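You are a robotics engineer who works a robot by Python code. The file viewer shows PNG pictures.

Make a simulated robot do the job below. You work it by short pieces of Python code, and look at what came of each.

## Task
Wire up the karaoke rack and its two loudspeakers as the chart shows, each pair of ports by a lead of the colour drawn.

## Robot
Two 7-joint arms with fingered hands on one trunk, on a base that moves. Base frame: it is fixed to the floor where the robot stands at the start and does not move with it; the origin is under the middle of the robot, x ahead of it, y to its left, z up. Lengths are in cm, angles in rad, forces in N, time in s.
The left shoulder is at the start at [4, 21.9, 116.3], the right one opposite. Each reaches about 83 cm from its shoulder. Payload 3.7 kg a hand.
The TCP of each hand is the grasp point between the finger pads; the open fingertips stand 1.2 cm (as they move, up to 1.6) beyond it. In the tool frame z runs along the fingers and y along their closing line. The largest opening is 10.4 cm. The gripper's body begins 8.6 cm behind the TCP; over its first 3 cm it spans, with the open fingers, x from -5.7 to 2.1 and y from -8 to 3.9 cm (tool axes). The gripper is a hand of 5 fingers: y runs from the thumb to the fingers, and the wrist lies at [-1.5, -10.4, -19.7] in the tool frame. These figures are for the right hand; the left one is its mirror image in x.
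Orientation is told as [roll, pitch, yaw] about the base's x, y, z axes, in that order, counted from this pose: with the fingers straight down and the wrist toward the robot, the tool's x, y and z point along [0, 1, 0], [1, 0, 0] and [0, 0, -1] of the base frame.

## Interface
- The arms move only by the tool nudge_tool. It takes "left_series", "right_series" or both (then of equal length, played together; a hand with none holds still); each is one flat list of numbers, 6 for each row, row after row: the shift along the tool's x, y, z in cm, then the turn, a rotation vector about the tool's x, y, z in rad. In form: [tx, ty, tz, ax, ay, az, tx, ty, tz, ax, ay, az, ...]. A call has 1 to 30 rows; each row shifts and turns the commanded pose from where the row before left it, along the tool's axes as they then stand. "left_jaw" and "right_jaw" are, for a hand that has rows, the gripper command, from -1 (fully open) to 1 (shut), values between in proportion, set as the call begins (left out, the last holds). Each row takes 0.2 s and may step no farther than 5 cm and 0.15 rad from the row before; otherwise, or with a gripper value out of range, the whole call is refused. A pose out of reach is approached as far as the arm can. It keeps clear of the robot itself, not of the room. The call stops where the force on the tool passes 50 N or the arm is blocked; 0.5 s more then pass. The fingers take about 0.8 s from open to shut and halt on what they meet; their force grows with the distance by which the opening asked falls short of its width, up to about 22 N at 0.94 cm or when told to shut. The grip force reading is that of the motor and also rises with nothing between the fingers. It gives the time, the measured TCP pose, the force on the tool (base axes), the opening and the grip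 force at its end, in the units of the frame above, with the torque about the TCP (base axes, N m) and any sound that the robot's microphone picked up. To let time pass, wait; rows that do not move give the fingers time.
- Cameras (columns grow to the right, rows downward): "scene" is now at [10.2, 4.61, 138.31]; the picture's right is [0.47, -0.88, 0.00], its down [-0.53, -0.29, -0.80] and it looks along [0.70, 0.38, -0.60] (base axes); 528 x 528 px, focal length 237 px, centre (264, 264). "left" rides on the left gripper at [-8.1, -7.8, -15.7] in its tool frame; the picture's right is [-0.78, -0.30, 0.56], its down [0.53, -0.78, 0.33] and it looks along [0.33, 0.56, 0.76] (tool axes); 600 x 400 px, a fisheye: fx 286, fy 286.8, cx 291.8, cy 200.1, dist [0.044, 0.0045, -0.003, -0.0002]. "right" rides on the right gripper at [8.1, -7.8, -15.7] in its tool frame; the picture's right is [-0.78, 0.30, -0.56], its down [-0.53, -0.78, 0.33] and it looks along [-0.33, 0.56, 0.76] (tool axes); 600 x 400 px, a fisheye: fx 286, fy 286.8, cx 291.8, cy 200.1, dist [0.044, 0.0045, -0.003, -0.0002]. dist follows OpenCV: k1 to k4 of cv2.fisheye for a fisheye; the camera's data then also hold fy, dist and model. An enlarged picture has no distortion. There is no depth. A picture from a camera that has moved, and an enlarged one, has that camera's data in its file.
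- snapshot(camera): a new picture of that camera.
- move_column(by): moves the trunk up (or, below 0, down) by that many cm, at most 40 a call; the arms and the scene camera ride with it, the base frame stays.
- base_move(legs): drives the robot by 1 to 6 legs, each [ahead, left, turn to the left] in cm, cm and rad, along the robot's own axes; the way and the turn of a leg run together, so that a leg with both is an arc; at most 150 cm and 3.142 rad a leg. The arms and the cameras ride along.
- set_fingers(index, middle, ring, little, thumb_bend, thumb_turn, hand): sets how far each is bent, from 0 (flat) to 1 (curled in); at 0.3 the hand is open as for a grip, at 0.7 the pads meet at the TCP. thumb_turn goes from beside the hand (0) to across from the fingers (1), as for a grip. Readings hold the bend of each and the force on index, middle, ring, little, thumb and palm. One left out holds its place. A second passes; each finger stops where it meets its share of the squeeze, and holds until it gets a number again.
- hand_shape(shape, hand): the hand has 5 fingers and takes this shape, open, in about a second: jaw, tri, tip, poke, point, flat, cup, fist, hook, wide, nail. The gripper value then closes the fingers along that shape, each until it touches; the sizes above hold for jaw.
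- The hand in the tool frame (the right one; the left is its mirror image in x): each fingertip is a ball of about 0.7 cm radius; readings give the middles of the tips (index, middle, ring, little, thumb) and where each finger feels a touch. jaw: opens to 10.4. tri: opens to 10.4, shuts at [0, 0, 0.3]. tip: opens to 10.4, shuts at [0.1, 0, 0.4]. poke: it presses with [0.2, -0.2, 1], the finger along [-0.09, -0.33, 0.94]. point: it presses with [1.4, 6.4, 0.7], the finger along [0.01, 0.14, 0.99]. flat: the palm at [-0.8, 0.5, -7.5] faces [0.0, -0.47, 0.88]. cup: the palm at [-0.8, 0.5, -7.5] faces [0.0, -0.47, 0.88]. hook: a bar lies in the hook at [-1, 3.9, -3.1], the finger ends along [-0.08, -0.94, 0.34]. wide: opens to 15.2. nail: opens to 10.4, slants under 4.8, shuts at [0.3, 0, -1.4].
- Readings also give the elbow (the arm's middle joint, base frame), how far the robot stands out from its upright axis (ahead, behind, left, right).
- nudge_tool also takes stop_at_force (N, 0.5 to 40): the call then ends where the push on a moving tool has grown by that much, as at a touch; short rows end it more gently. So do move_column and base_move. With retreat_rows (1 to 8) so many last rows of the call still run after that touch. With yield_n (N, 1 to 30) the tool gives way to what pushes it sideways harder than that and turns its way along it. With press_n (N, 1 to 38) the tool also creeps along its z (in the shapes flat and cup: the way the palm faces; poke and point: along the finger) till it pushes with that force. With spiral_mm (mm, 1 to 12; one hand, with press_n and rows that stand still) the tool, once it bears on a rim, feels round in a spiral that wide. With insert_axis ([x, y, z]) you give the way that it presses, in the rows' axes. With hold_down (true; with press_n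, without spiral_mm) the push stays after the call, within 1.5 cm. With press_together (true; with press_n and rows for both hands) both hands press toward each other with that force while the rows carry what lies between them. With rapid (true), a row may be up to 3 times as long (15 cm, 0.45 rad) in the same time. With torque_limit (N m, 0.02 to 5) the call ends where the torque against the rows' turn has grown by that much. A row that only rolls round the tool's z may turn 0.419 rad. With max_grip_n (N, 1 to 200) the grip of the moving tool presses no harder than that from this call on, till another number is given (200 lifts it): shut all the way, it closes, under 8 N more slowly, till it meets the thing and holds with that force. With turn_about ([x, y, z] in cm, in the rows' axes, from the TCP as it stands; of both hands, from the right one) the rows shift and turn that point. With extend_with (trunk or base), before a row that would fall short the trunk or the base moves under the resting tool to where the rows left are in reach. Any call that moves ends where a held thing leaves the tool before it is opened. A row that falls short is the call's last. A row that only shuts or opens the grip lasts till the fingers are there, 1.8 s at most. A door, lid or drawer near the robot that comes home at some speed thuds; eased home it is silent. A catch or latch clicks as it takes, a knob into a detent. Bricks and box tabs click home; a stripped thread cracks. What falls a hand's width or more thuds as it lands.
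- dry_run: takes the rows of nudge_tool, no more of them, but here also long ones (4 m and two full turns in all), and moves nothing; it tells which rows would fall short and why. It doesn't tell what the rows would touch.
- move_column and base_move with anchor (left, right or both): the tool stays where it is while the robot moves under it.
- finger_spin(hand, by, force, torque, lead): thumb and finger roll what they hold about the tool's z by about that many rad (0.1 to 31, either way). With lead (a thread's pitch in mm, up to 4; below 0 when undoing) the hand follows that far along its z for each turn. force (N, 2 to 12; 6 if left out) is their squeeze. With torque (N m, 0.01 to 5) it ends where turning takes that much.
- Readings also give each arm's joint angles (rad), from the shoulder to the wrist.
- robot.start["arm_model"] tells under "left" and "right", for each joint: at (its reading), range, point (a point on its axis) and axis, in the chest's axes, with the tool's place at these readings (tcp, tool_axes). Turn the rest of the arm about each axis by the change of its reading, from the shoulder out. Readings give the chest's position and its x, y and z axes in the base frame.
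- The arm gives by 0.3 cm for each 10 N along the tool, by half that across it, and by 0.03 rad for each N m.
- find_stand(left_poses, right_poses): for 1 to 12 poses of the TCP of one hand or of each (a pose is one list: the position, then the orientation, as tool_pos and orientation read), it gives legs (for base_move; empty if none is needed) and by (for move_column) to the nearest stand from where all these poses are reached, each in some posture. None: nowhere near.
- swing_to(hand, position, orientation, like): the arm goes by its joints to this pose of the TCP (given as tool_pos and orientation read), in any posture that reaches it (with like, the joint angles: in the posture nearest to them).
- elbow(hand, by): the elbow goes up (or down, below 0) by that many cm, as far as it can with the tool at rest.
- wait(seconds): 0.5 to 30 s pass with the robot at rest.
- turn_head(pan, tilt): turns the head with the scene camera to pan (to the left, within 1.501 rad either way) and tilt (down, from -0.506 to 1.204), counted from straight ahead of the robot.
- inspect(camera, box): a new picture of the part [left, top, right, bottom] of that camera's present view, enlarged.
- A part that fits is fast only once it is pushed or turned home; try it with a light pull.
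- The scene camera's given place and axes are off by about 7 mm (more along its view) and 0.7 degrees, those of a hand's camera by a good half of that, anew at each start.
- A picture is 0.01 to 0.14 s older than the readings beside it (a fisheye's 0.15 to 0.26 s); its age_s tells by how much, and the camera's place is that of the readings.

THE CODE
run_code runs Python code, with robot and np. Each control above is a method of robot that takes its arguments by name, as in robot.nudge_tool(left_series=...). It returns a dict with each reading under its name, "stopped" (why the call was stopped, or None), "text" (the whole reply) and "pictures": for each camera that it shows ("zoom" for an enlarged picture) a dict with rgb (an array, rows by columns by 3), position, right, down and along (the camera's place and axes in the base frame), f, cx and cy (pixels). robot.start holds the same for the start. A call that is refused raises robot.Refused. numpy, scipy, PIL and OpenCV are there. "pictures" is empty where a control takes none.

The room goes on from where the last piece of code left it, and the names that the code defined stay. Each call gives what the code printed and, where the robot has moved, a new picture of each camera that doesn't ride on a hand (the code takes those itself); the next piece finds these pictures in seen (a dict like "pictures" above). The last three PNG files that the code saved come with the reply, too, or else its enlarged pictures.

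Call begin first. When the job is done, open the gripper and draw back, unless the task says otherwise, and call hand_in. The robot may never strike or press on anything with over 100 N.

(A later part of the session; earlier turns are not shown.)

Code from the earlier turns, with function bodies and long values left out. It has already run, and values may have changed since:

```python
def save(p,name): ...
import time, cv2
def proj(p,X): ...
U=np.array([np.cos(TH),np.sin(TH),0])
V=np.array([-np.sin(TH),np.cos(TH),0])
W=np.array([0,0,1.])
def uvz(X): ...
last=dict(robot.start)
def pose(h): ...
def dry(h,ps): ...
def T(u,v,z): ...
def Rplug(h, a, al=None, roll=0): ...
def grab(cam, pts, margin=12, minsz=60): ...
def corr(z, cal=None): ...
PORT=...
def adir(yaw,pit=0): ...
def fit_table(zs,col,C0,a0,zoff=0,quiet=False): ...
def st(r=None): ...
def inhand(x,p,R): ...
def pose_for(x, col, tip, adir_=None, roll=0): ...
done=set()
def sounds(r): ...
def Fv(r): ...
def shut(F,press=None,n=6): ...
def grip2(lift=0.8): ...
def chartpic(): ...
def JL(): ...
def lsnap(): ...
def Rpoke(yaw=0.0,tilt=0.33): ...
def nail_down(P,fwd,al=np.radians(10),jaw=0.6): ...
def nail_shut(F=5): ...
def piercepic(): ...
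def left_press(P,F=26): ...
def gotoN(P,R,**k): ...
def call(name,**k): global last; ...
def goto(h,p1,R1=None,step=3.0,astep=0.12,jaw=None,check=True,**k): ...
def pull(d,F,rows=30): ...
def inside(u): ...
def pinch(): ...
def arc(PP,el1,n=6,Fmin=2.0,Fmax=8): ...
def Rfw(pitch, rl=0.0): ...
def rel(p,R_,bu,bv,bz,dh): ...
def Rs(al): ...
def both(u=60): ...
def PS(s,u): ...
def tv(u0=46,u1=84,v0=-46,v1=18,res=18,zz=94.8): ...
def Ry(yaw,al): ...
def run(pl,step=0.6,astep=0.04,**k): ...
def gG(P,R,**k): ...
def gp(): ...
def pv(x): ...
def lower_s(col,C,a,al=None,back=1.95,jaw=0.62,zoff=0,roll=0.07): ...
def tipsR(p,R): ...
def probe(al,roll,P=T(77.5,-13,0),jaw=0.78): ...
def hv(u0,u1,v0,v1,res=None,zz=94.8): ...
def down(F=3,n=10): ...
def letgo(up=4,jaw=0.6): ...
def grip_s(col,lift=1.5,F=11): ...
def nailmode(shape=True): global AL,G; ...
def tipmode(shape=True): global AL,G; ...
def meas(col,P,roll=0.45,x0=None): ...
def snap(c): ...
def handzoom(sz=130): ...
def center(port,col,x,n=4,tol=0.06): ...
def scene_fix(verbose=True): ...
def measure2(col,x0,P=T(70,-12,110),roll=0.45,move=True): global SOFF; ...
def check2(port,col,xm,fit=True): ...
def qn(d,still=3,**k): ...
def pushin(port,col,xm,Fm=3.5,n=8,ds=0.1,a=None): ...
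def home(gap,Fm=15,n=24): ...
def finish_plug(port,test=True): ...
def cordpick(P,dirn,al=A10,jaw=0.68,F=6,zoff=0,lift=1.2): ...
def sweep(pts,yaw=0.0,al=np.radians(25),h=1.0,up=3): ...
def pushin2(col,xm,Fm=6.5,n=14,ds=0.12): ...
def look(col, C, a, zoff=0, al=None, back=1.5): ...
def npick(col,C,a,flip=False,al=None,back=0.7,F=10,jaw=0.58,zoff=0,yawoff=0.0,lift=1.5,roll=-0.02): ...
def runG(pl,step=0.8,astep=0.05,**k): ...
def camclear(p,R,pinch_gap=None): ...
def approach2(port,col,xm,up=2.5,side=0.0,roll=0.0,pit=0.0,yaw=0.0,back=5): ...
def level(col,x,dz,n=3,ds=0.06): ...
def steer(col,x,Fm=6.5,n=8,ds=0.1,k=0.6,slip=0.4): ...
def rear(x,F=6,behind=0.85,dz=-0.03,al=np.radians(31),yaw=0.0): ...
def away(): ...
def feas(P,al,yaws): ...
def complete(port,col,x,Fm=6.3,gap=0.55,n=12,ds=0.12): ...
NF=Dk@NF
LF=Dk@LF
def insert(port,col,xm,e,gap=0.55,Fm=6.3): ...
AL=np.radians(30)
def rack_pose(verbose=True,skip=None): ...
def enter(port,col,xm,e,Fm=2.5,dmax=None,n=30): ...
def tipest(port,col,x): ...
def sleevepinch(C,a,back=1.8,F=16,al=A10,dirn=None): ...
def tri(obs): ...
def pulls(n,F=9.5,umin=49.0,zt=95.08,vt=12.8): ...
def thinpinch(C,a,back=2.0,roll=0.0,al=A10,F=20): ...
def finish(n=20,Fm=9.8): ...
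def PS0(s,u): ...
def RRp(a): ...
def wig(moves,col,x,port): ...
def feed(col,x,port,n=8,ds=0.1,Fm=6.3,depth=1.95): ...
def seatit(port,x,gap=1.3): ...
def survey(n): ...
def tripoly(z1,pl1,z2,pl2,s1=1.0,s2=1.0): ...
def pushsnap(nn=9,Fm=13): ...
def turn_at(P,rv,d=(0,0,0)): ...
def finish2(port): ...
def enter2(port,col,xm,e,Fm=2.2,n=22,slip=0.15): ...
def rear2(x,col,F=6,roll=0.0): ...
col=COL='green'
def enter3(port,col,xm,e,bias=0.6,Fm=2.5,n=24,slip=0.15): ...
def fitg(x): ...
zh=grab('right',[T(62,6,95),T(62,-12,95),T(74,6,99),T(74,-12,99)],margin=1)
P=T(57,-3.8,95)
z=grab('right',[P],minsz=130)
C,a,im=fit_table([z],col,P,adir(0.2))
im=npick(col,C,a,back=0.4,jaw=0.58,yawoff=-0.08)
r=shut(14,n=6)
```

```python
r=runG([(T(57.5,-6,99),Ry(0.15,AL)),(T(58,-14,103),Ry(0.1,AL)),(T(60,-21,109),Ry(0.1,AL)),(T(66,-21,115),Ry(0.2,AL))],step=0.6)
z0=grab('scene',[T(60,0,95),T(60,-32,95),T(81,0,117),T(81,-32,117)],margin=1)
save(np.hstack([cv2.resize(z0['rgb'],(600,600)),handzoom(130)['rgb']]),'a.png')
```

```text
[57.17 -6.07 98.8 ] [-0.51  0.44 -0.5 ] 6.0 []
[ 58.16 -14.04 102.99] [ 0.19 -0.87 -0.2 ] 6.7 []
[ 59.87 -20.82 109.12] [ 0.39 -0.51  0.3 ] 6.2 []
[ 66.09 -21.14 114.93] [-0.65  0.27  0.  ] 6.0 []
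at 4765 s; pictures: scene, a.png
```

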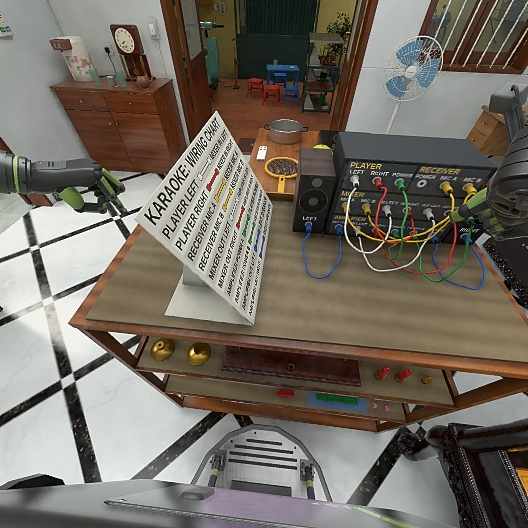

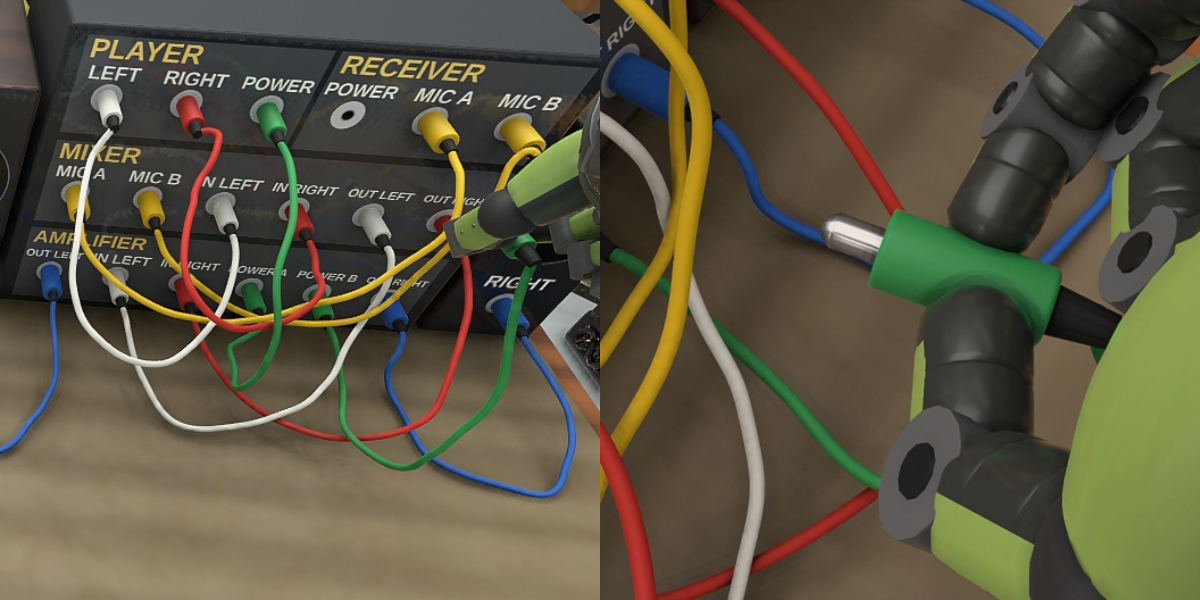

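```python
x,im=measure2(col,np.array([0.3,0.1,-0.25,0.0,0]),P=T(70,-17.5,115.2));xm=x.copy();print(x,last.get('right_touch'))
save(im,'a.png')
```

```text
tcp [ 69.97 -17.11 113.59] F [ 0.03  0.14 -0.24] w 0.51 ff 5.7 5.8 tips [0.43, 0.95, -1.36] [0.2, -1.16, -1.54] []
rings ['RC_P'] shift [-0.49 -0.11 -0.11] rot [-0.0001, 0.0009, -0.001] res 0.005
scene rings 1 shift [-0.04 -0.03 -0.03] rot [-0.0006, 0.0035, -0.0037] res 0.001
in hand [0.338, 0.039, -0.207, 0.013, 0.096, 0.0, 0.0]
in hand [0.328, 0.047, -0.215, 0.008, 0.063, 0.0, 0.0, -0.025, 0.017]
in hand [0.327, 0.058, -0.194, 0.008, 0.063, 0.0, 0.0, -0.008, -0.003]
[ 0.33  0.06 -0.19  0.01  0.06] [[0.38, 0.43, -1.1], None, None, None, [0.17, -0.62, -1.37]]
at 4769 s; pictures: scene, a.png
```

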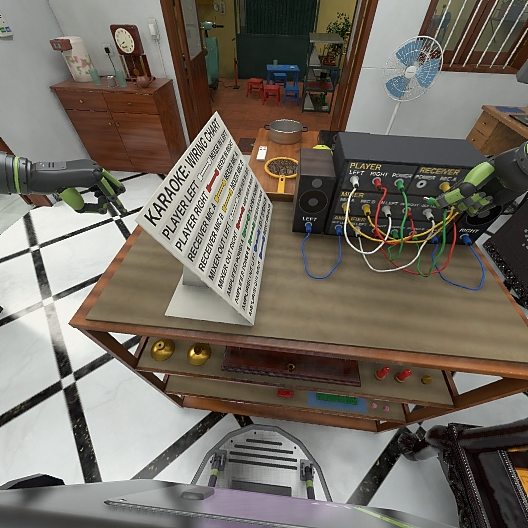

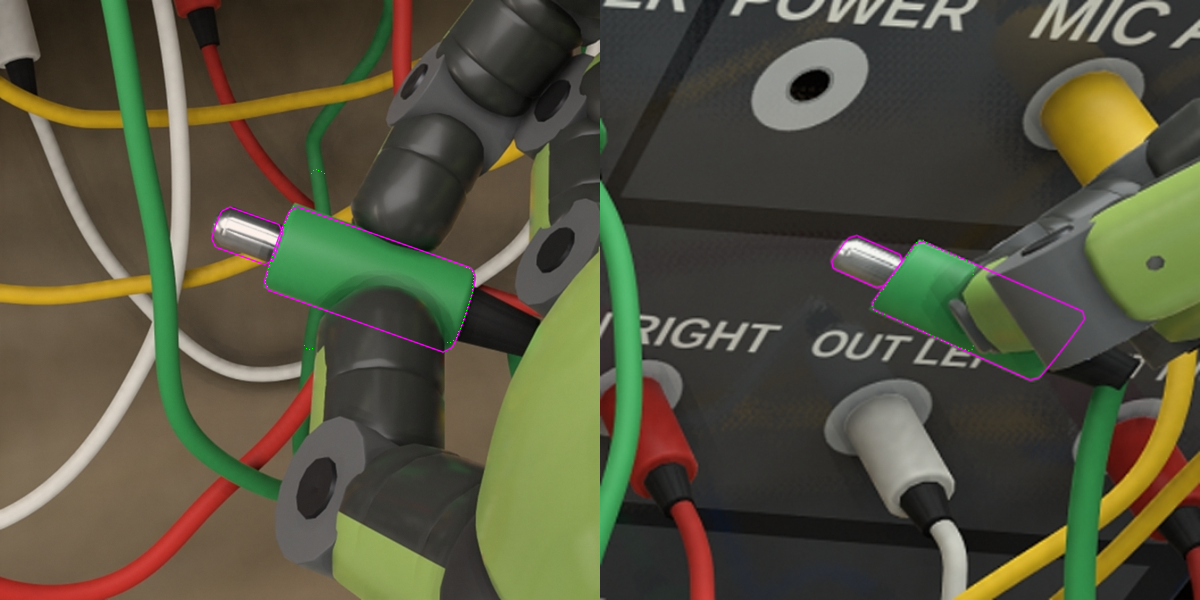

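```python
n='RC_P'
p1,R=pose_for(xm,col,PORT[n]-NF*3+2.5*W,NF,roll=0.05);gG(T(72,-19.6,116),R,step=0.6)
goto('right',p1,R,step=0.6)
p2,R=pose_for(xm,col,PORT[n]-NF*0.5,NF,roll=0.05);print(camclear(p2+NF*2.0,R))
r=goto('right',p2,R,step=0.4,stop_at_force=3,check=False);r=call('wait',seconds=0.5);st(r)
x,im=fitg(xm);p,R=pose('right');C,a=inhand(x,p,R);print(np.round(x,2),np.round([a@LF,a[2]],2),tipest(n,col,x));print(np.round(uvz(rack_pose()[0]-p),2))
save(np.hstack([im,handzoom(260)['rgb']]),'a.png')
```

```text
0.3590372293313211
tcp [ 77.71 -19.79 111.1 ] F [-0.08  0.49 -0.04] w 0.47 ff 5.7 5.8 tips [0.43, 0.95, -1.36] [0.2, -1.18, -1.59] []
[ 0.35  0.07 -0.16  0.02  0.08] [0.02 0.01] [-0.77 -0.01  0.09]
rings [] shift [0. 0. 0.] rot [0.0, 0.0, 0.0] res None
[0. 0. 0.]
at 4776 s; pictures: scene, a.png
```

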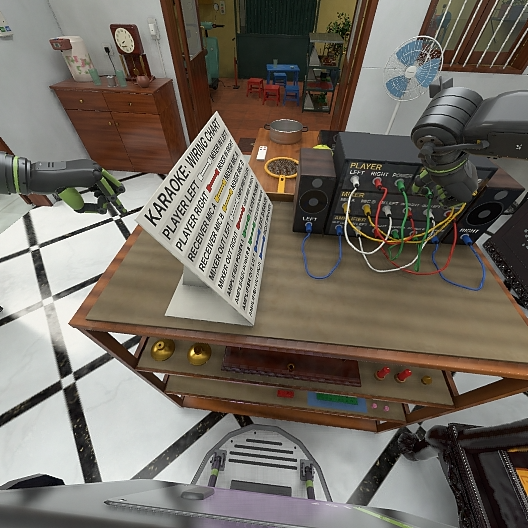

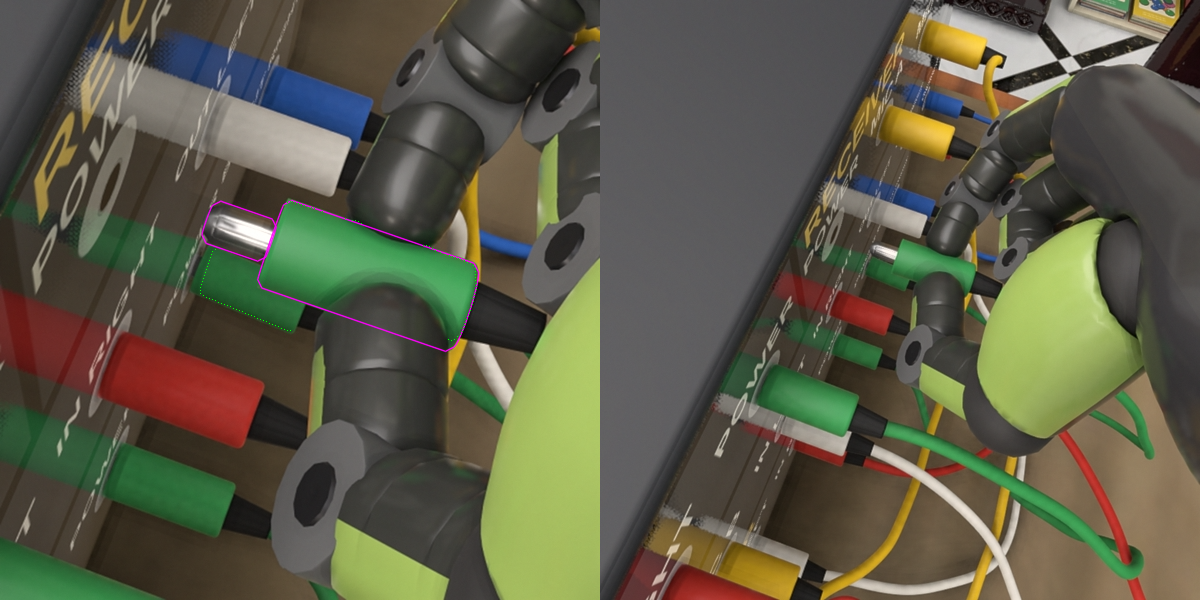

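```python
r=qn([0.8,-0.04,0]);x,im0=fitg(x);print(Fv(r),tipest(n,col,x))
x0=x.copy();F0=Fv(r)
for i in range(14):
    F=Fv(last);t=tipest(n,col,x)
    if t[0]<0.6 and F[0]>-0.8: lat=np.clip((np.array([-0.05,0.05])-t[1:])*0.4,-.06,.06)
    else: lat=np.clip((F[1:]-F0[1:]*0.5)*0.05,-.06,.06)
    r=qn([0.11,float(lat[0]),float(lat[1])]);x,im=fitg(x);p,R=pose('right');C,a=inhand(x,p,R);F=Fv(r)
    print(F,r['right_gripper_width'],r['right_finger forces'][0],sounds(r),uvz(gp()),np.round(x,2),np.round([a@LF,a[2]],2),tipest(n,col,x))
    if r['stopped'] or F[0]<-3.2 or r['right_gripper_width']<0.3 or x0[0]-x[0]>0.15 or sounds(r): break
save(np.hstack([im0,im]),'a.png')
```

```text
[-0.51 -0.16 -0.23] [0.2  0.02 0.13]
[-0.08  0.03 -0.45] 0.47 5.7 [] [ 78.54 -19.59 112.61] [ 0.36  0.1  -0.1   0.04  0.1 ] [0.03 0.04] [0.32 0.15 0.22]
[ 0.14  0.08 -0.12] 0.47 5.7 [] [ 78.67 -19.8  112.54] [ 0.36  0.11 -0.1   0.04  0.11] [0.03 0.04] [ 0.45 -0.05  0.17]
[-0.32  0.02  0.01] 0.47 5.7 [] [ 78.68 -19.81 112.55] [ 0.36  0.11 -0.08  0.04  0.11] [0.03 0.05] [ 0.46 -0.05  0.2 ]
[-0.01  0.15 -0.23] 0.47 5.6 [] [ 78.77 -19.92 112.58] [ 0.36  0.11 -0.08  0.04  0.11] [0.03 0.04] [ 0.55 -0.16  0.21]
[-1.33  0.04  0.23] 0.47 5.8 [] [ 78.83 -19.98 112.43] [ 0.33  0.12 -0.07  0.06  0.11] [0.04 0.05] [ 0.58 -0.18  0.09]
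[-1.43  0.64  0.27] 0.47 6.0 [] [ 78.99 -19.73 112.36] [ 0.31  0.12 -0.08  0.03  0.11] [0.02 0.05] [0.72 0.03 0.03]
[-1.9   0.4  -0.06] 0.43 11.2 [] [ 79.1  -19.66 112.41] [ 0.28  0.11 -0.11  0.01  0.11] [-0.    0.05] [0.8  0.03 0.03]
[-3.51  0.92 -0.54] 0.4 11.9 [] [ 79.05 -19.74 112.34] [ 0.23  0.09 -0.15  0.03  0.1 ] [0.02 0.04] [ 0.7  -0.01 -0.1 ]
at 4785 s; pictures: scene, a.png
```

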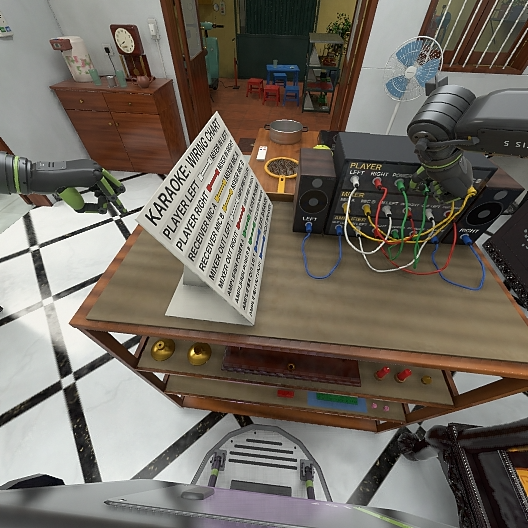

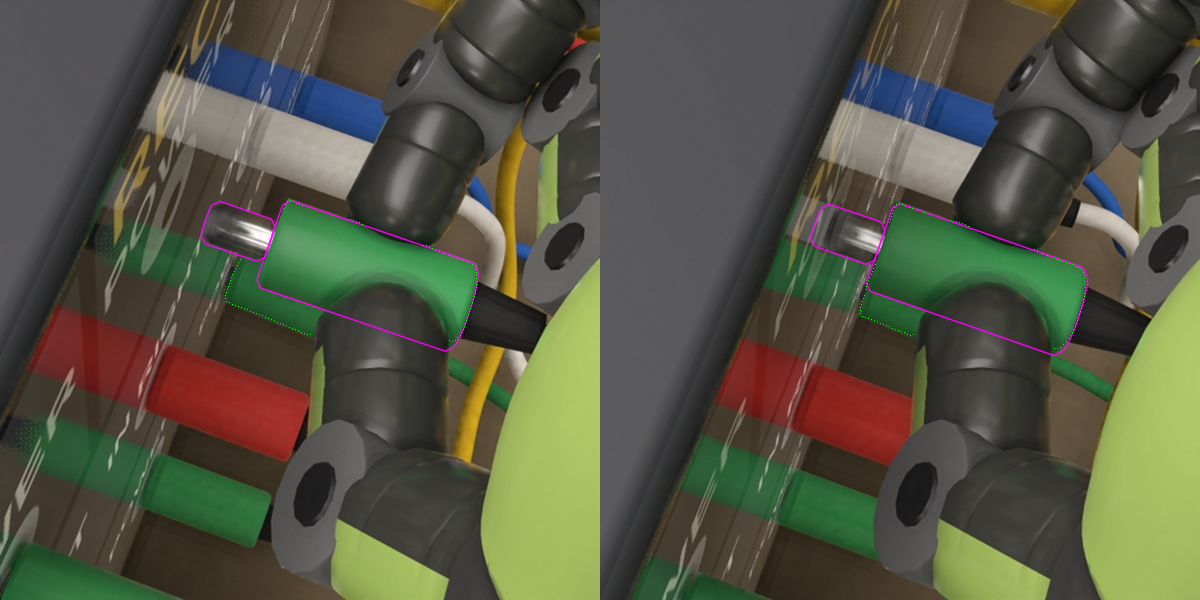

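```python
for i in range(6):
    F=Fv(last);r=qn([0.1,float(np.clip(F[1]*0.05,-.06,.06)),float(np.clip(F[2]*0.05,-.06,.06))])
    x,im=fitg(x);p,R=pose('right');C,a=inhand(x,p,R);F=Fv(r)
    print(F,r['right_gripper_width'],r['right_finger forces'][0],sounds(r),uvz(gp()),np.round(x,2),np.round([a@LF,a[2]],2),tipest(n,col,x))
    if r['stopped'] or F[0]<-6.5 or r['right_gripper_width']<0.3 or x[0]<0.08 or sounds(r): break
save(im,'a.png')
```

```text
[-3.51  0.68  0.55] 0.36 13.0 [] [ 79.22 -19.72 112.42] [ 0.23  0.07 -0.18  0.01  0.11] [-0.    0.05] [ 0.87 -0.06 -0.02]
[-4.75  0.1  -0.15] 0.36 13.9 [] [ 79.27 -19.56 112.44] [ 0.21  0.06 -0.2   0.02  0.11] [0.01 0.05] [ 0.89  0.1  -0.03]
[-6.48  0.35  0.58] 0.36 14.2 [] [ 79.35 -19.6  112.4 ] [ 0.18  0.06 -0.2   0.02  0.12] [0.01 0.05] [ 0.94  0.07 -0.04]
[-8.01 -0.36  0.25] 0.36 14.4 [] [ 79.4  -19.61 112.46] [ 0.15  0.06 -0.21  0.03  0.12] [0.02 0.06] [0.96 0.08 0.02]
at 4788 s; pictures: scene, a.png
```

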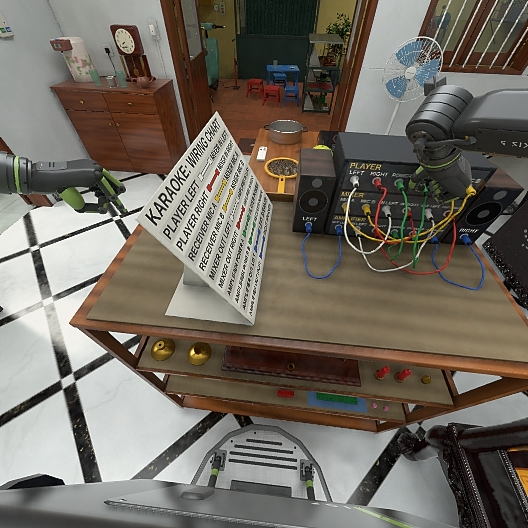

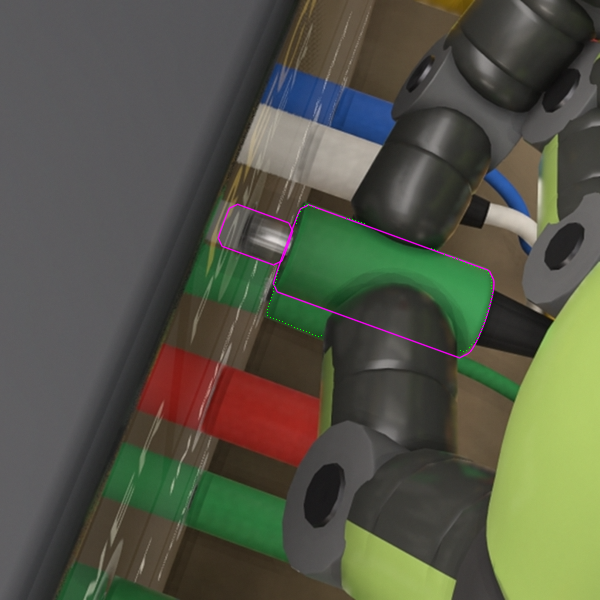

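```python
im0=rear2(x,col);z0=handzoom(115);save(np.hstack([im0,z0['rgb']]),'a.png');print(uvz(gp()))
```

```text
[]
[]
in hand [2.226, 0.004, -0.044, -0.053, 0.012, 0.0, -0.0]
sleeve-G [ 0.08  0.12 -0.07]
[ 77.31 -19.49 112.1 ]
at 4793 s; pictures: scene, a.png
```

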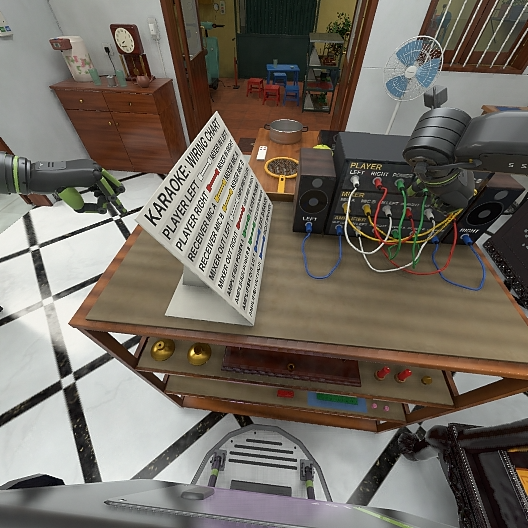

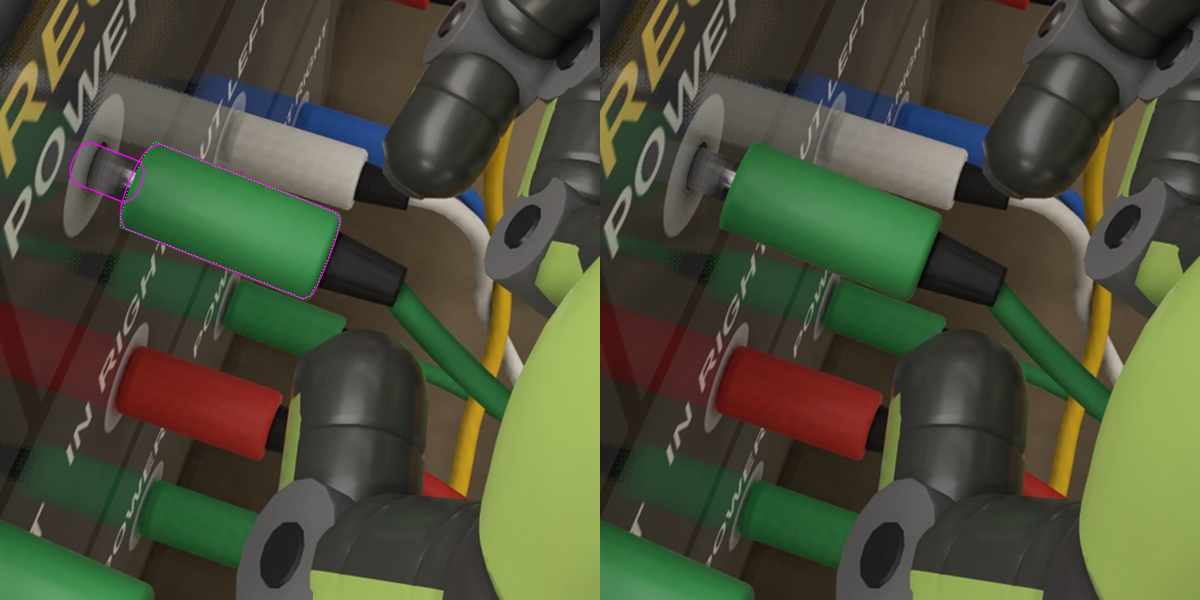

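```python
qn([0.15,0.03,0]);r=shut(6);st(r);print(r.get('right_touch'));z0=handzoom(115);ok=False
if r['right_finger forces'][0]>0.8:
    r=qn([0.05,-0.08,0.2]);print(Fv(r),uvz(gp()))
    ok=home(0.5,Fm=14)
save(np.hstack([z0['rgb'],handzoom(115)['rgb']]),'a.png');print(ok,uvz(gp()))
```

```text
tcp [ 77.65 -19.88 110.82] F [-1.44 -0.31  0.07] w 0.17 ff 7.6 4.5 tips [0.42, 0.63, -1.43] [0.3, -1.05, -1.54] []
[[0.71, 0.09, -0.81], None, None, None, [0.31, -0.64, -1.2]]
[-4.26 -0.47 -0.63] [ 77.36 -19.55 112.17]
0.04 F [-5.75 -1.13 -0.87] w 0.15 10.5 4.8 []
0.06 F [-7.7  -0.9  -1.13] w 0.15 11.5 5.0 []
0.24 F [-10.31  -1.04  -1.01] w 0.16 13.5 5.1 []
0.28 F [-11.47  -0.89  -1.  ] w 0.17 14.4 5.4 []
0.35 F [-11.56  -1.    -0.24] w 0.21 14.9 5.9 []
0.38 F [-13.15  -0.18  -0.56] w 0.21 15.6 6.7 []
0.41 F [-14.78  -0.72  -0.12] w 0.22 17.1 6.8 []
False [ 77.83 -19.97 112.1 ]
at 4804 s; pictures: scene, a.png
```

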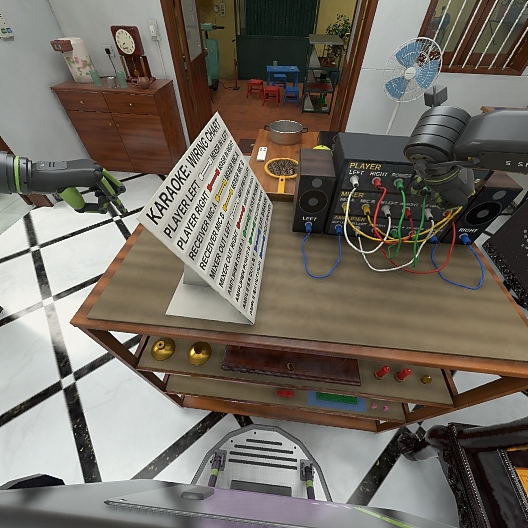

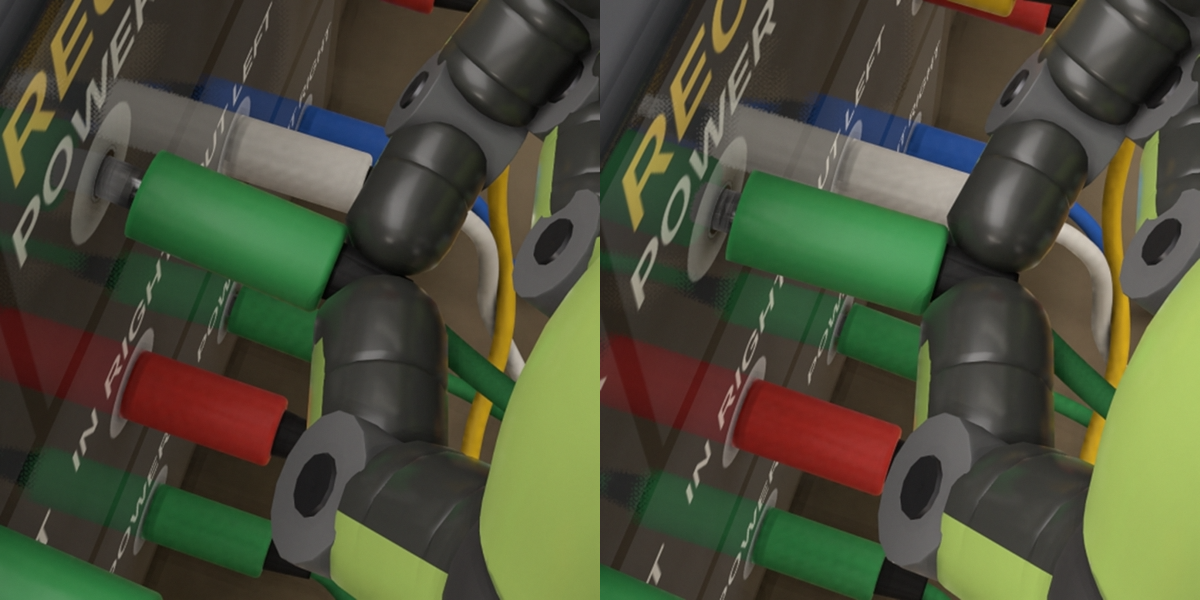

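```python
ok=False
for d in [[-0.12,0.12,0.1],[0,0.12,0.08],[0.05,0.06,0.04],[0.08,0,0],[0.08,0,0],[0.08,0,0]]:
    r=qn(d);F=Fv(r);print(F,r['right_gripper_width'],sounds(r),uvz(gp()))
    if sounds(r): ok=True;break
    if r['stopped'] or F[0]<-15: break
save(handzoom(115)['rgb'],'a.png')
```

```text
[-11.71  -1.27  -0.33] 0.22 [] [ 77.91 -19.88 112.15]
[-10.15  -1.6   -0.06] 0.2 ['heard: snap'] [ 78.04 -19.73 112.25]
at 4805 s; pictures: scene, a.png
```

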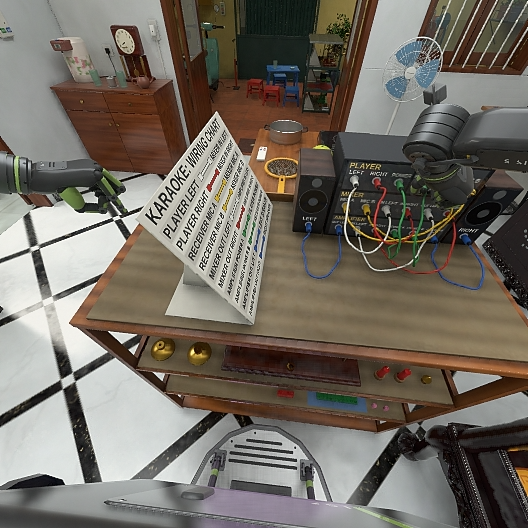

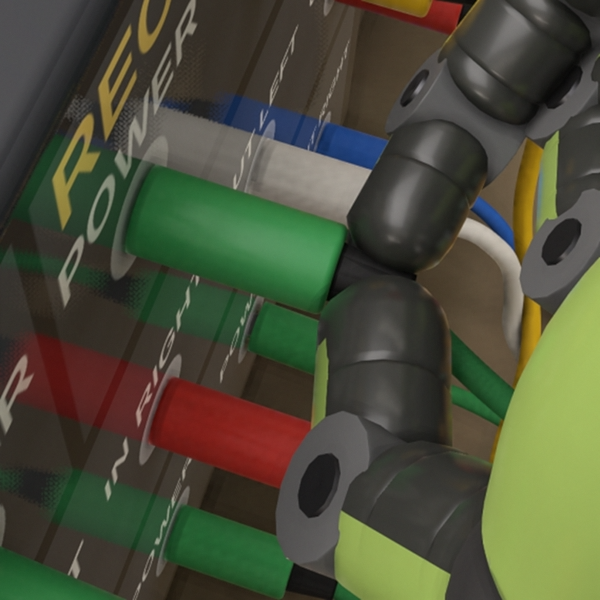

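```python
z=finish2(n)
if z is not None:
    r=qn([-3,0,3]);print(sounds(r),Fv(r));away();save(tv(),'t.png')
    save(np.hstack([z['rgb'],cv2.resize(grab('scene',[T(66,4,95),T(66,-32,95),T(81,4,117),T(81,-32,117)],margin=1)['rgb'],(600,600))]),'a.png')
print(sorted(done),len(done))
```

```text
home [-11.26  -1.33  -0.73] []
home [-12.93  -1.67  -0.41] []
pull [ 1.91 -0.98  0.95] []
press [-5.01 -0.37  1.45] []
[]
[] [-0.15  0.1   0.02]
['AM_IL', 'AM_IR', 'AM_OL', 'AM_OR', 'AM_PA', 'AM_PB', 'MX_A', 'MX_B', 'MX_IL', 'MX_IR', 'MX_OL', 'MX_OR', 'PL_L', 'PL_P', 'PL_R', 'RC_A', 'RC_B', 'RC_P', 'SP_L', 'SP_R'] 20
at 4826 s; pictures: scene, t.png, a.png
```

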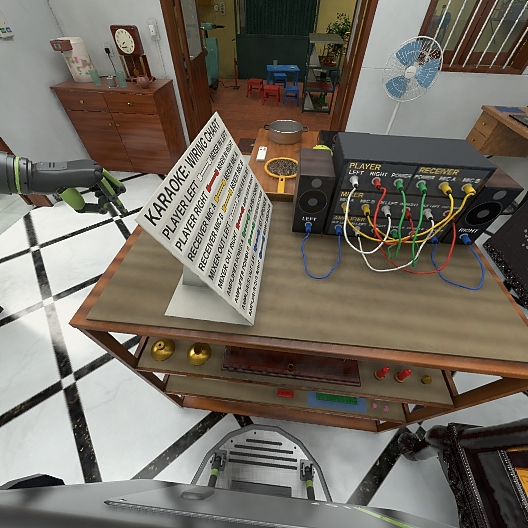

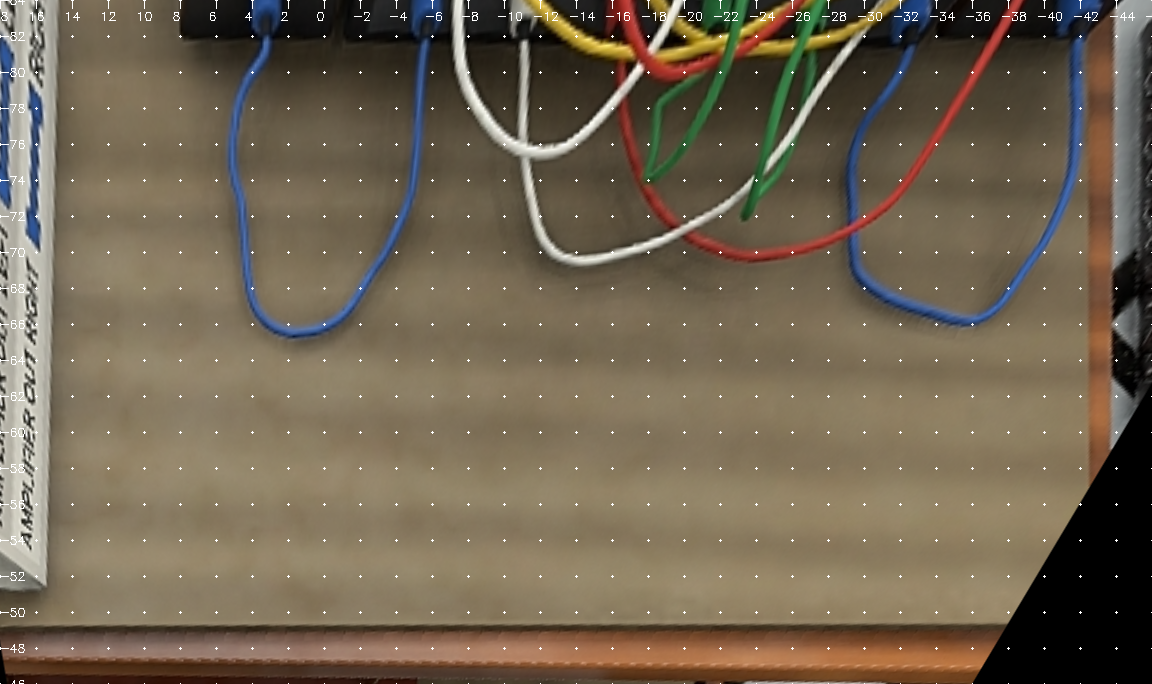

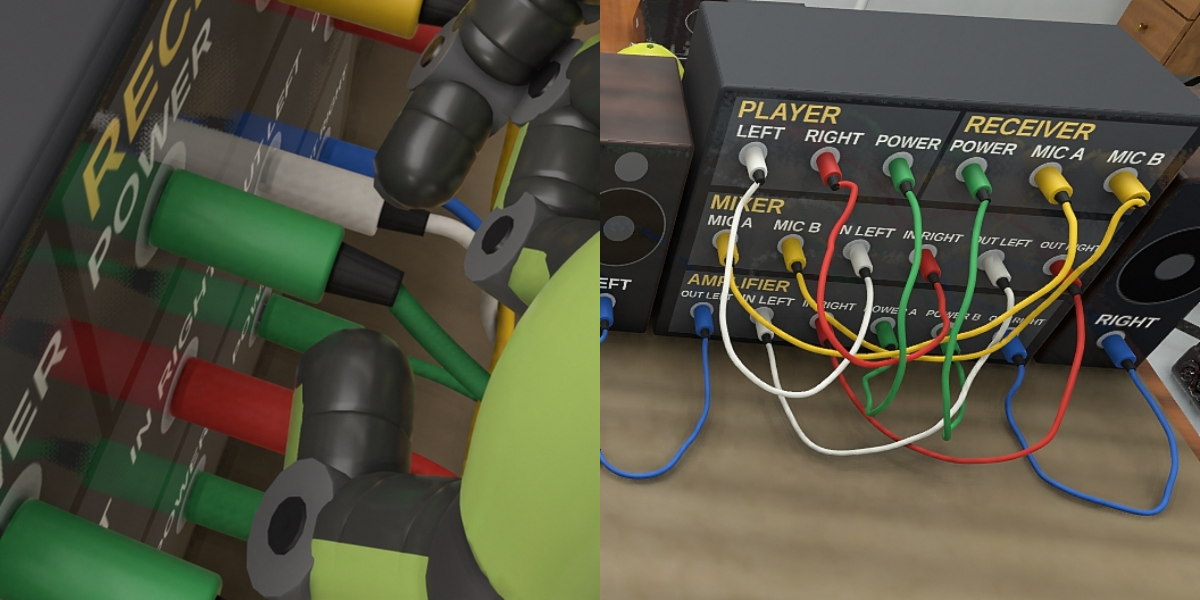

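```python
CAMT=np.array([8.1,-7.8,-15.7])
def campose(v,z=129.5,du=0.9,al=np.radians(10),roll=-0.2):
    R=Rplug('right',NF,al,roll=roll);c=PORT['MX_IL']+NF*(0.6-du);c=c+LF*((v-uvz(c)[1]));c[2]=z
    return c-R@CAMT,R
allp=[k for k in PORT]
print({k:np.round(uvz(PORT[k]),1).tolist() for k in allp})
for v in (-28,-19,-10,-1):
    p,R=campose(v);print(v,uvz(p),dry('right',[(p,R)])['text'][:60])
```

```text
{'PL_L': [80.9, -4.6, 112.3], 'PL_R': [80.8, -9.6, 112.3], 'PL_P': [80.8, -14.6, 112.4], 'RC_P': [80.7, -19.6, 112.4], 'RC_A': [80.7, -24.6, 112.3], 'RC_B': [80.6, -29.6, 112.4], 'MX_A': [80.9, -4.6, 105.1], 'MX_B': [80.8, -9.6, 105.1], 'MX_IL': [80.8, -14.6, 105.1], 'MX_IR': [80.7, -19.6, 105.1], 'MX_OL': [80.7, -24.6, 105.2], 'MX_OR': [80.6, -29.6, 105.2], 'AM_OL': [80.9, -4.6, 97.9], 'AM_IL': [80.8, -9.6, 97.9], 'AM_IR': [80.8, -14.6, 97.9], 'AM_PA': [80.7, -19.6, 97.9], 'AM_PB': [80.7, -24.6, 98.0], 'AM_OR': [80.6, -29.6, 98.0], 'SP_L': [81.0, 3.7, 97.9], 'SP_R': [80.9, -38.2, 98.0]}
-28 [ 74.95 -38.93 114.52] every row is in reach
right fingertips at the last pose, as 
-19 [ 75.05 -29.93 114.52] every row is in reach
right fingertips at the last pose, as 
-10 [ 75.16 -20.94 114.52] every row is in reach
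right fingertips at the last pose, as 
-1 [ 75.26 -11.94 114.52] every row is in reach
right fingertips at the last pose, as
at 4826 s; pictures: scene
```

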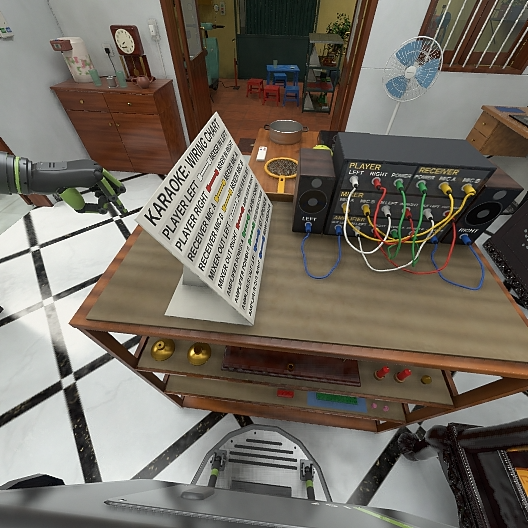

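```python
from PIL import Image,ImageDraw
def survey(vs=(-33,-26.5,-19,-12,-5,2)):
    shots={k:[] for k in allp};snd=[]
    for v in vs:
        p,R=campose(v,z=131)
        r=goto('right',p,R,step=1.2,astep=0.08);snd+=sounds(r);r=call('wait',seconds=0.5);snd+=sounds(r)
        c=p+R@CAMT
        for k in allp:
            q=PORT[k]+NF*0.55;d=q-c;ok=abs(d@LF)<0.45*abs(d[2])
            for k2 in allp:
                if PORT[k2][2]>q[2]+3:
                    t=(PORT[k2][2]-c[2])/d[2]
                    if abs((c+t*d-PORT[k2])@LF)<1.35: ok=False
            if ok:
                try:
                    z=grab('right',[q-NF*0.5],minsz=max(24,int(286*3.6/np.linalg.norm(d))),margin=0);shots[k].append((abs(d@LF),z['rgb']))
                except Exception as ex: pass
    print('sounds',snd)
    return shots
def sheet(shots,keys,ncol=6,sz=290):
    tiles=[]
    for k in keys:
        im=Image.fromarray(cv2.resize(min(shots[k],key=lambda t:t[0])[1],(sz,sz))) if shots[k] else Image.new('RGB',(sz,sz))
        ImageDraw.Draw(im).text((4,4),k,fill=(255,0,255));tiles.append(np.array(im))
    while len(tiles)%ncol: tiles.append(np.zeros((sz,sz,3),np.uint8))
    return np.vstack([np.hstack(tiles[i:i+ncol]) for i in range(0,len(tiles),ncol)])
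p,R=campose(-33,z=133);goto('right',p-NF*5,R,step=1.2,astep=0.08)
shots=survey();print({k:len(v) for k,v in shots.items()})
save(sheet(shots,allp),'a.png')
```

```text
sounds []
{'PL_L': 2, 'PL_R': 2, 'PL_P': 1, 'RC_P': 2, 'RC_A': 2, 'RC_B': 1, 'MX_A': 1, 'MX_B': 1, 'MX_IL': 1, 'MX_IR': 1, 'MX_OL': 1, 'MX_OR': 1, 'AM_OL': 1, 'AM_IL': 0, 'AM_IR': 0, 'AM_PA': 1, 'AM_PB': 0, 'AM_OR': 0, 'SP_L': 1, 'SP_R': 2}
at 4843 s; pictures: scene, a.png
```

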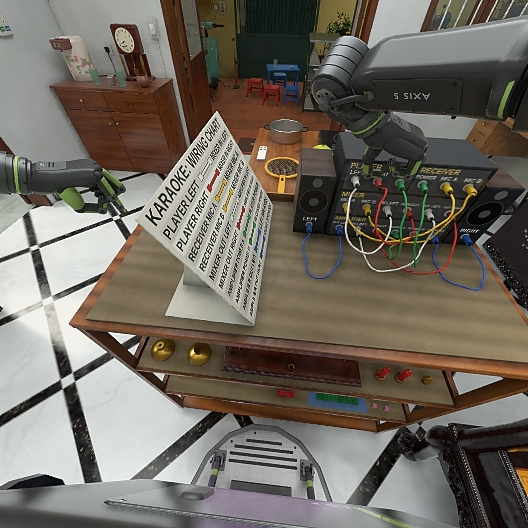

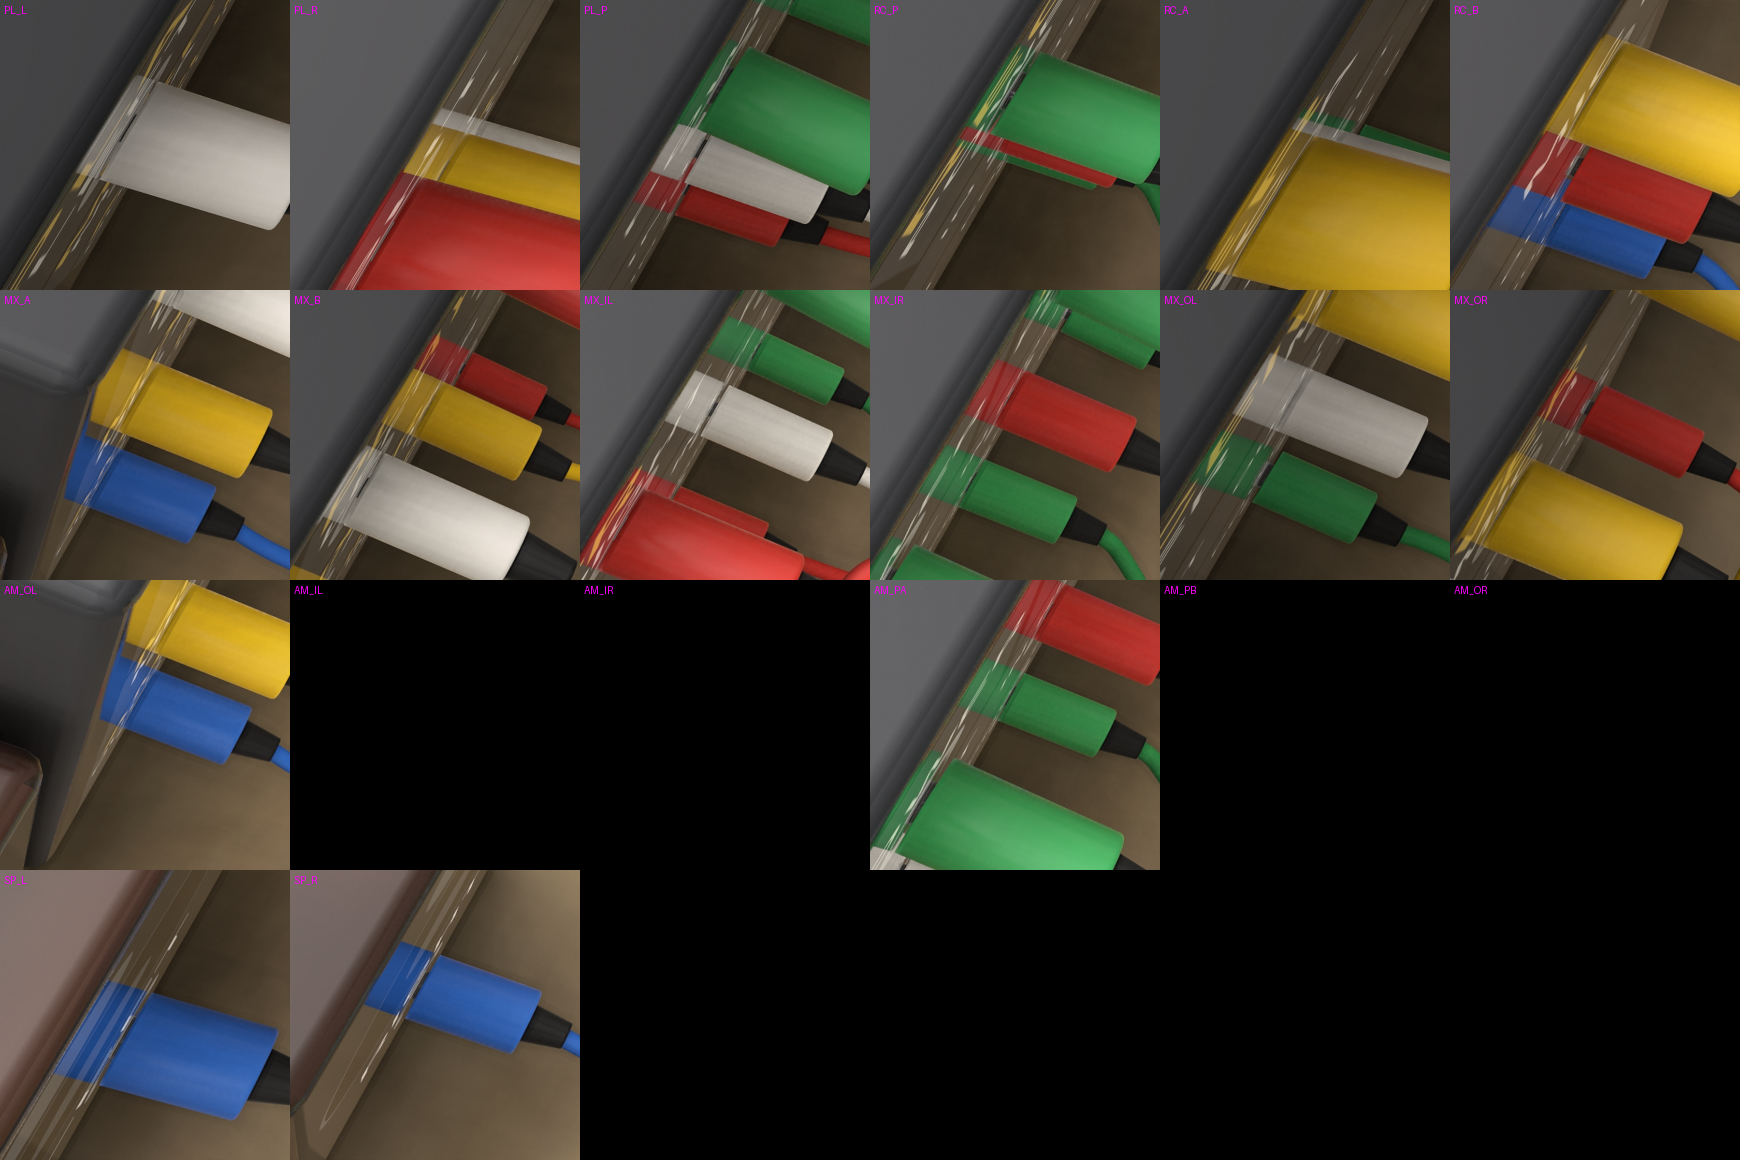

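```python
_call0=call;SLOG=[]
def call(name,**k):
    r=_call0(name,**k)
    s=[q for q in (sounds(r) if 'text' in r else []) if 'heard' in q]
    if s: SLOG.append((r.get('time_s'),s));print('  **',r.get('time_s'),s)
    return r
def foot(k,res=130):
    q=PORT[k]+NF*0.55;z=grab('right',[q-NF*0.6],minsz=60,margin=0);zc=corr(z)
    xs=np.linspace(-0.7,1.5,int(2.2*res));ys=np.linspace(1.1,-1.1,int(2.2*res))
    X,Y=np.meshgrid(xs,ys);Pts=q[None,None]-X[...,None]*NF-Y[...,None]*LF
    uv=proj(zc,Pts.reshape(-1,3)).reshape(X.shape+(2,)).astype(np.float32)
    im=cv2.remap(z['rgb'],uv[...,0],uv[...,1],cv2.INTER_CUBIC)
    im=np.clip(im.astype(float)*1.35,0,255).astype(np.uint8)
    for i in range(23): im[-8 if i%5 else -16:,min(int(i*0.1*res),im.shape[1]-1)]=255
    I=Image.fromarray(im);ImageDraw.Draw(I).text((4,4),k,fill=(255,0,255));return np.array(I)
COLS=[['PL_L','MX_A','AM_OL'],['PL_R','MX_B','AM_IL'],['PL_P','MX_IL','AM_IR'],['RC_P','MX_IR','AM_PA'],['RC_A','MX_OL','AM_PB'],['RC_B','MX_OR','AM_OR']]
def survey2():
    out={}
    for grp,dv in [(['SP_L'],-1.7)]+[(g,7.6) for g in COLS]+[(['SP_R'],4)]:
        p,R=campose(uvz(PORT[grp[0]])[1]+dv,z=131,du=0.7);goto('right',p,R,step=1.2,astep=0.08);call('wait',seconds=0.5)
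        for k in grp: out[k]=foot(k)
    bl=np.zeros_like(out['SP_L'])
    return out,np.vstack([np.hstack([out[g[i]] for g in COLS]) for i in range(3)]+[np.hstack([out['SP_L']]+[bl]*4+[out['SP_R']])])
feet,sh=survey2();save(sh,'a.png')
```

```text
at 4858 s; pictures: scene, a.png
```

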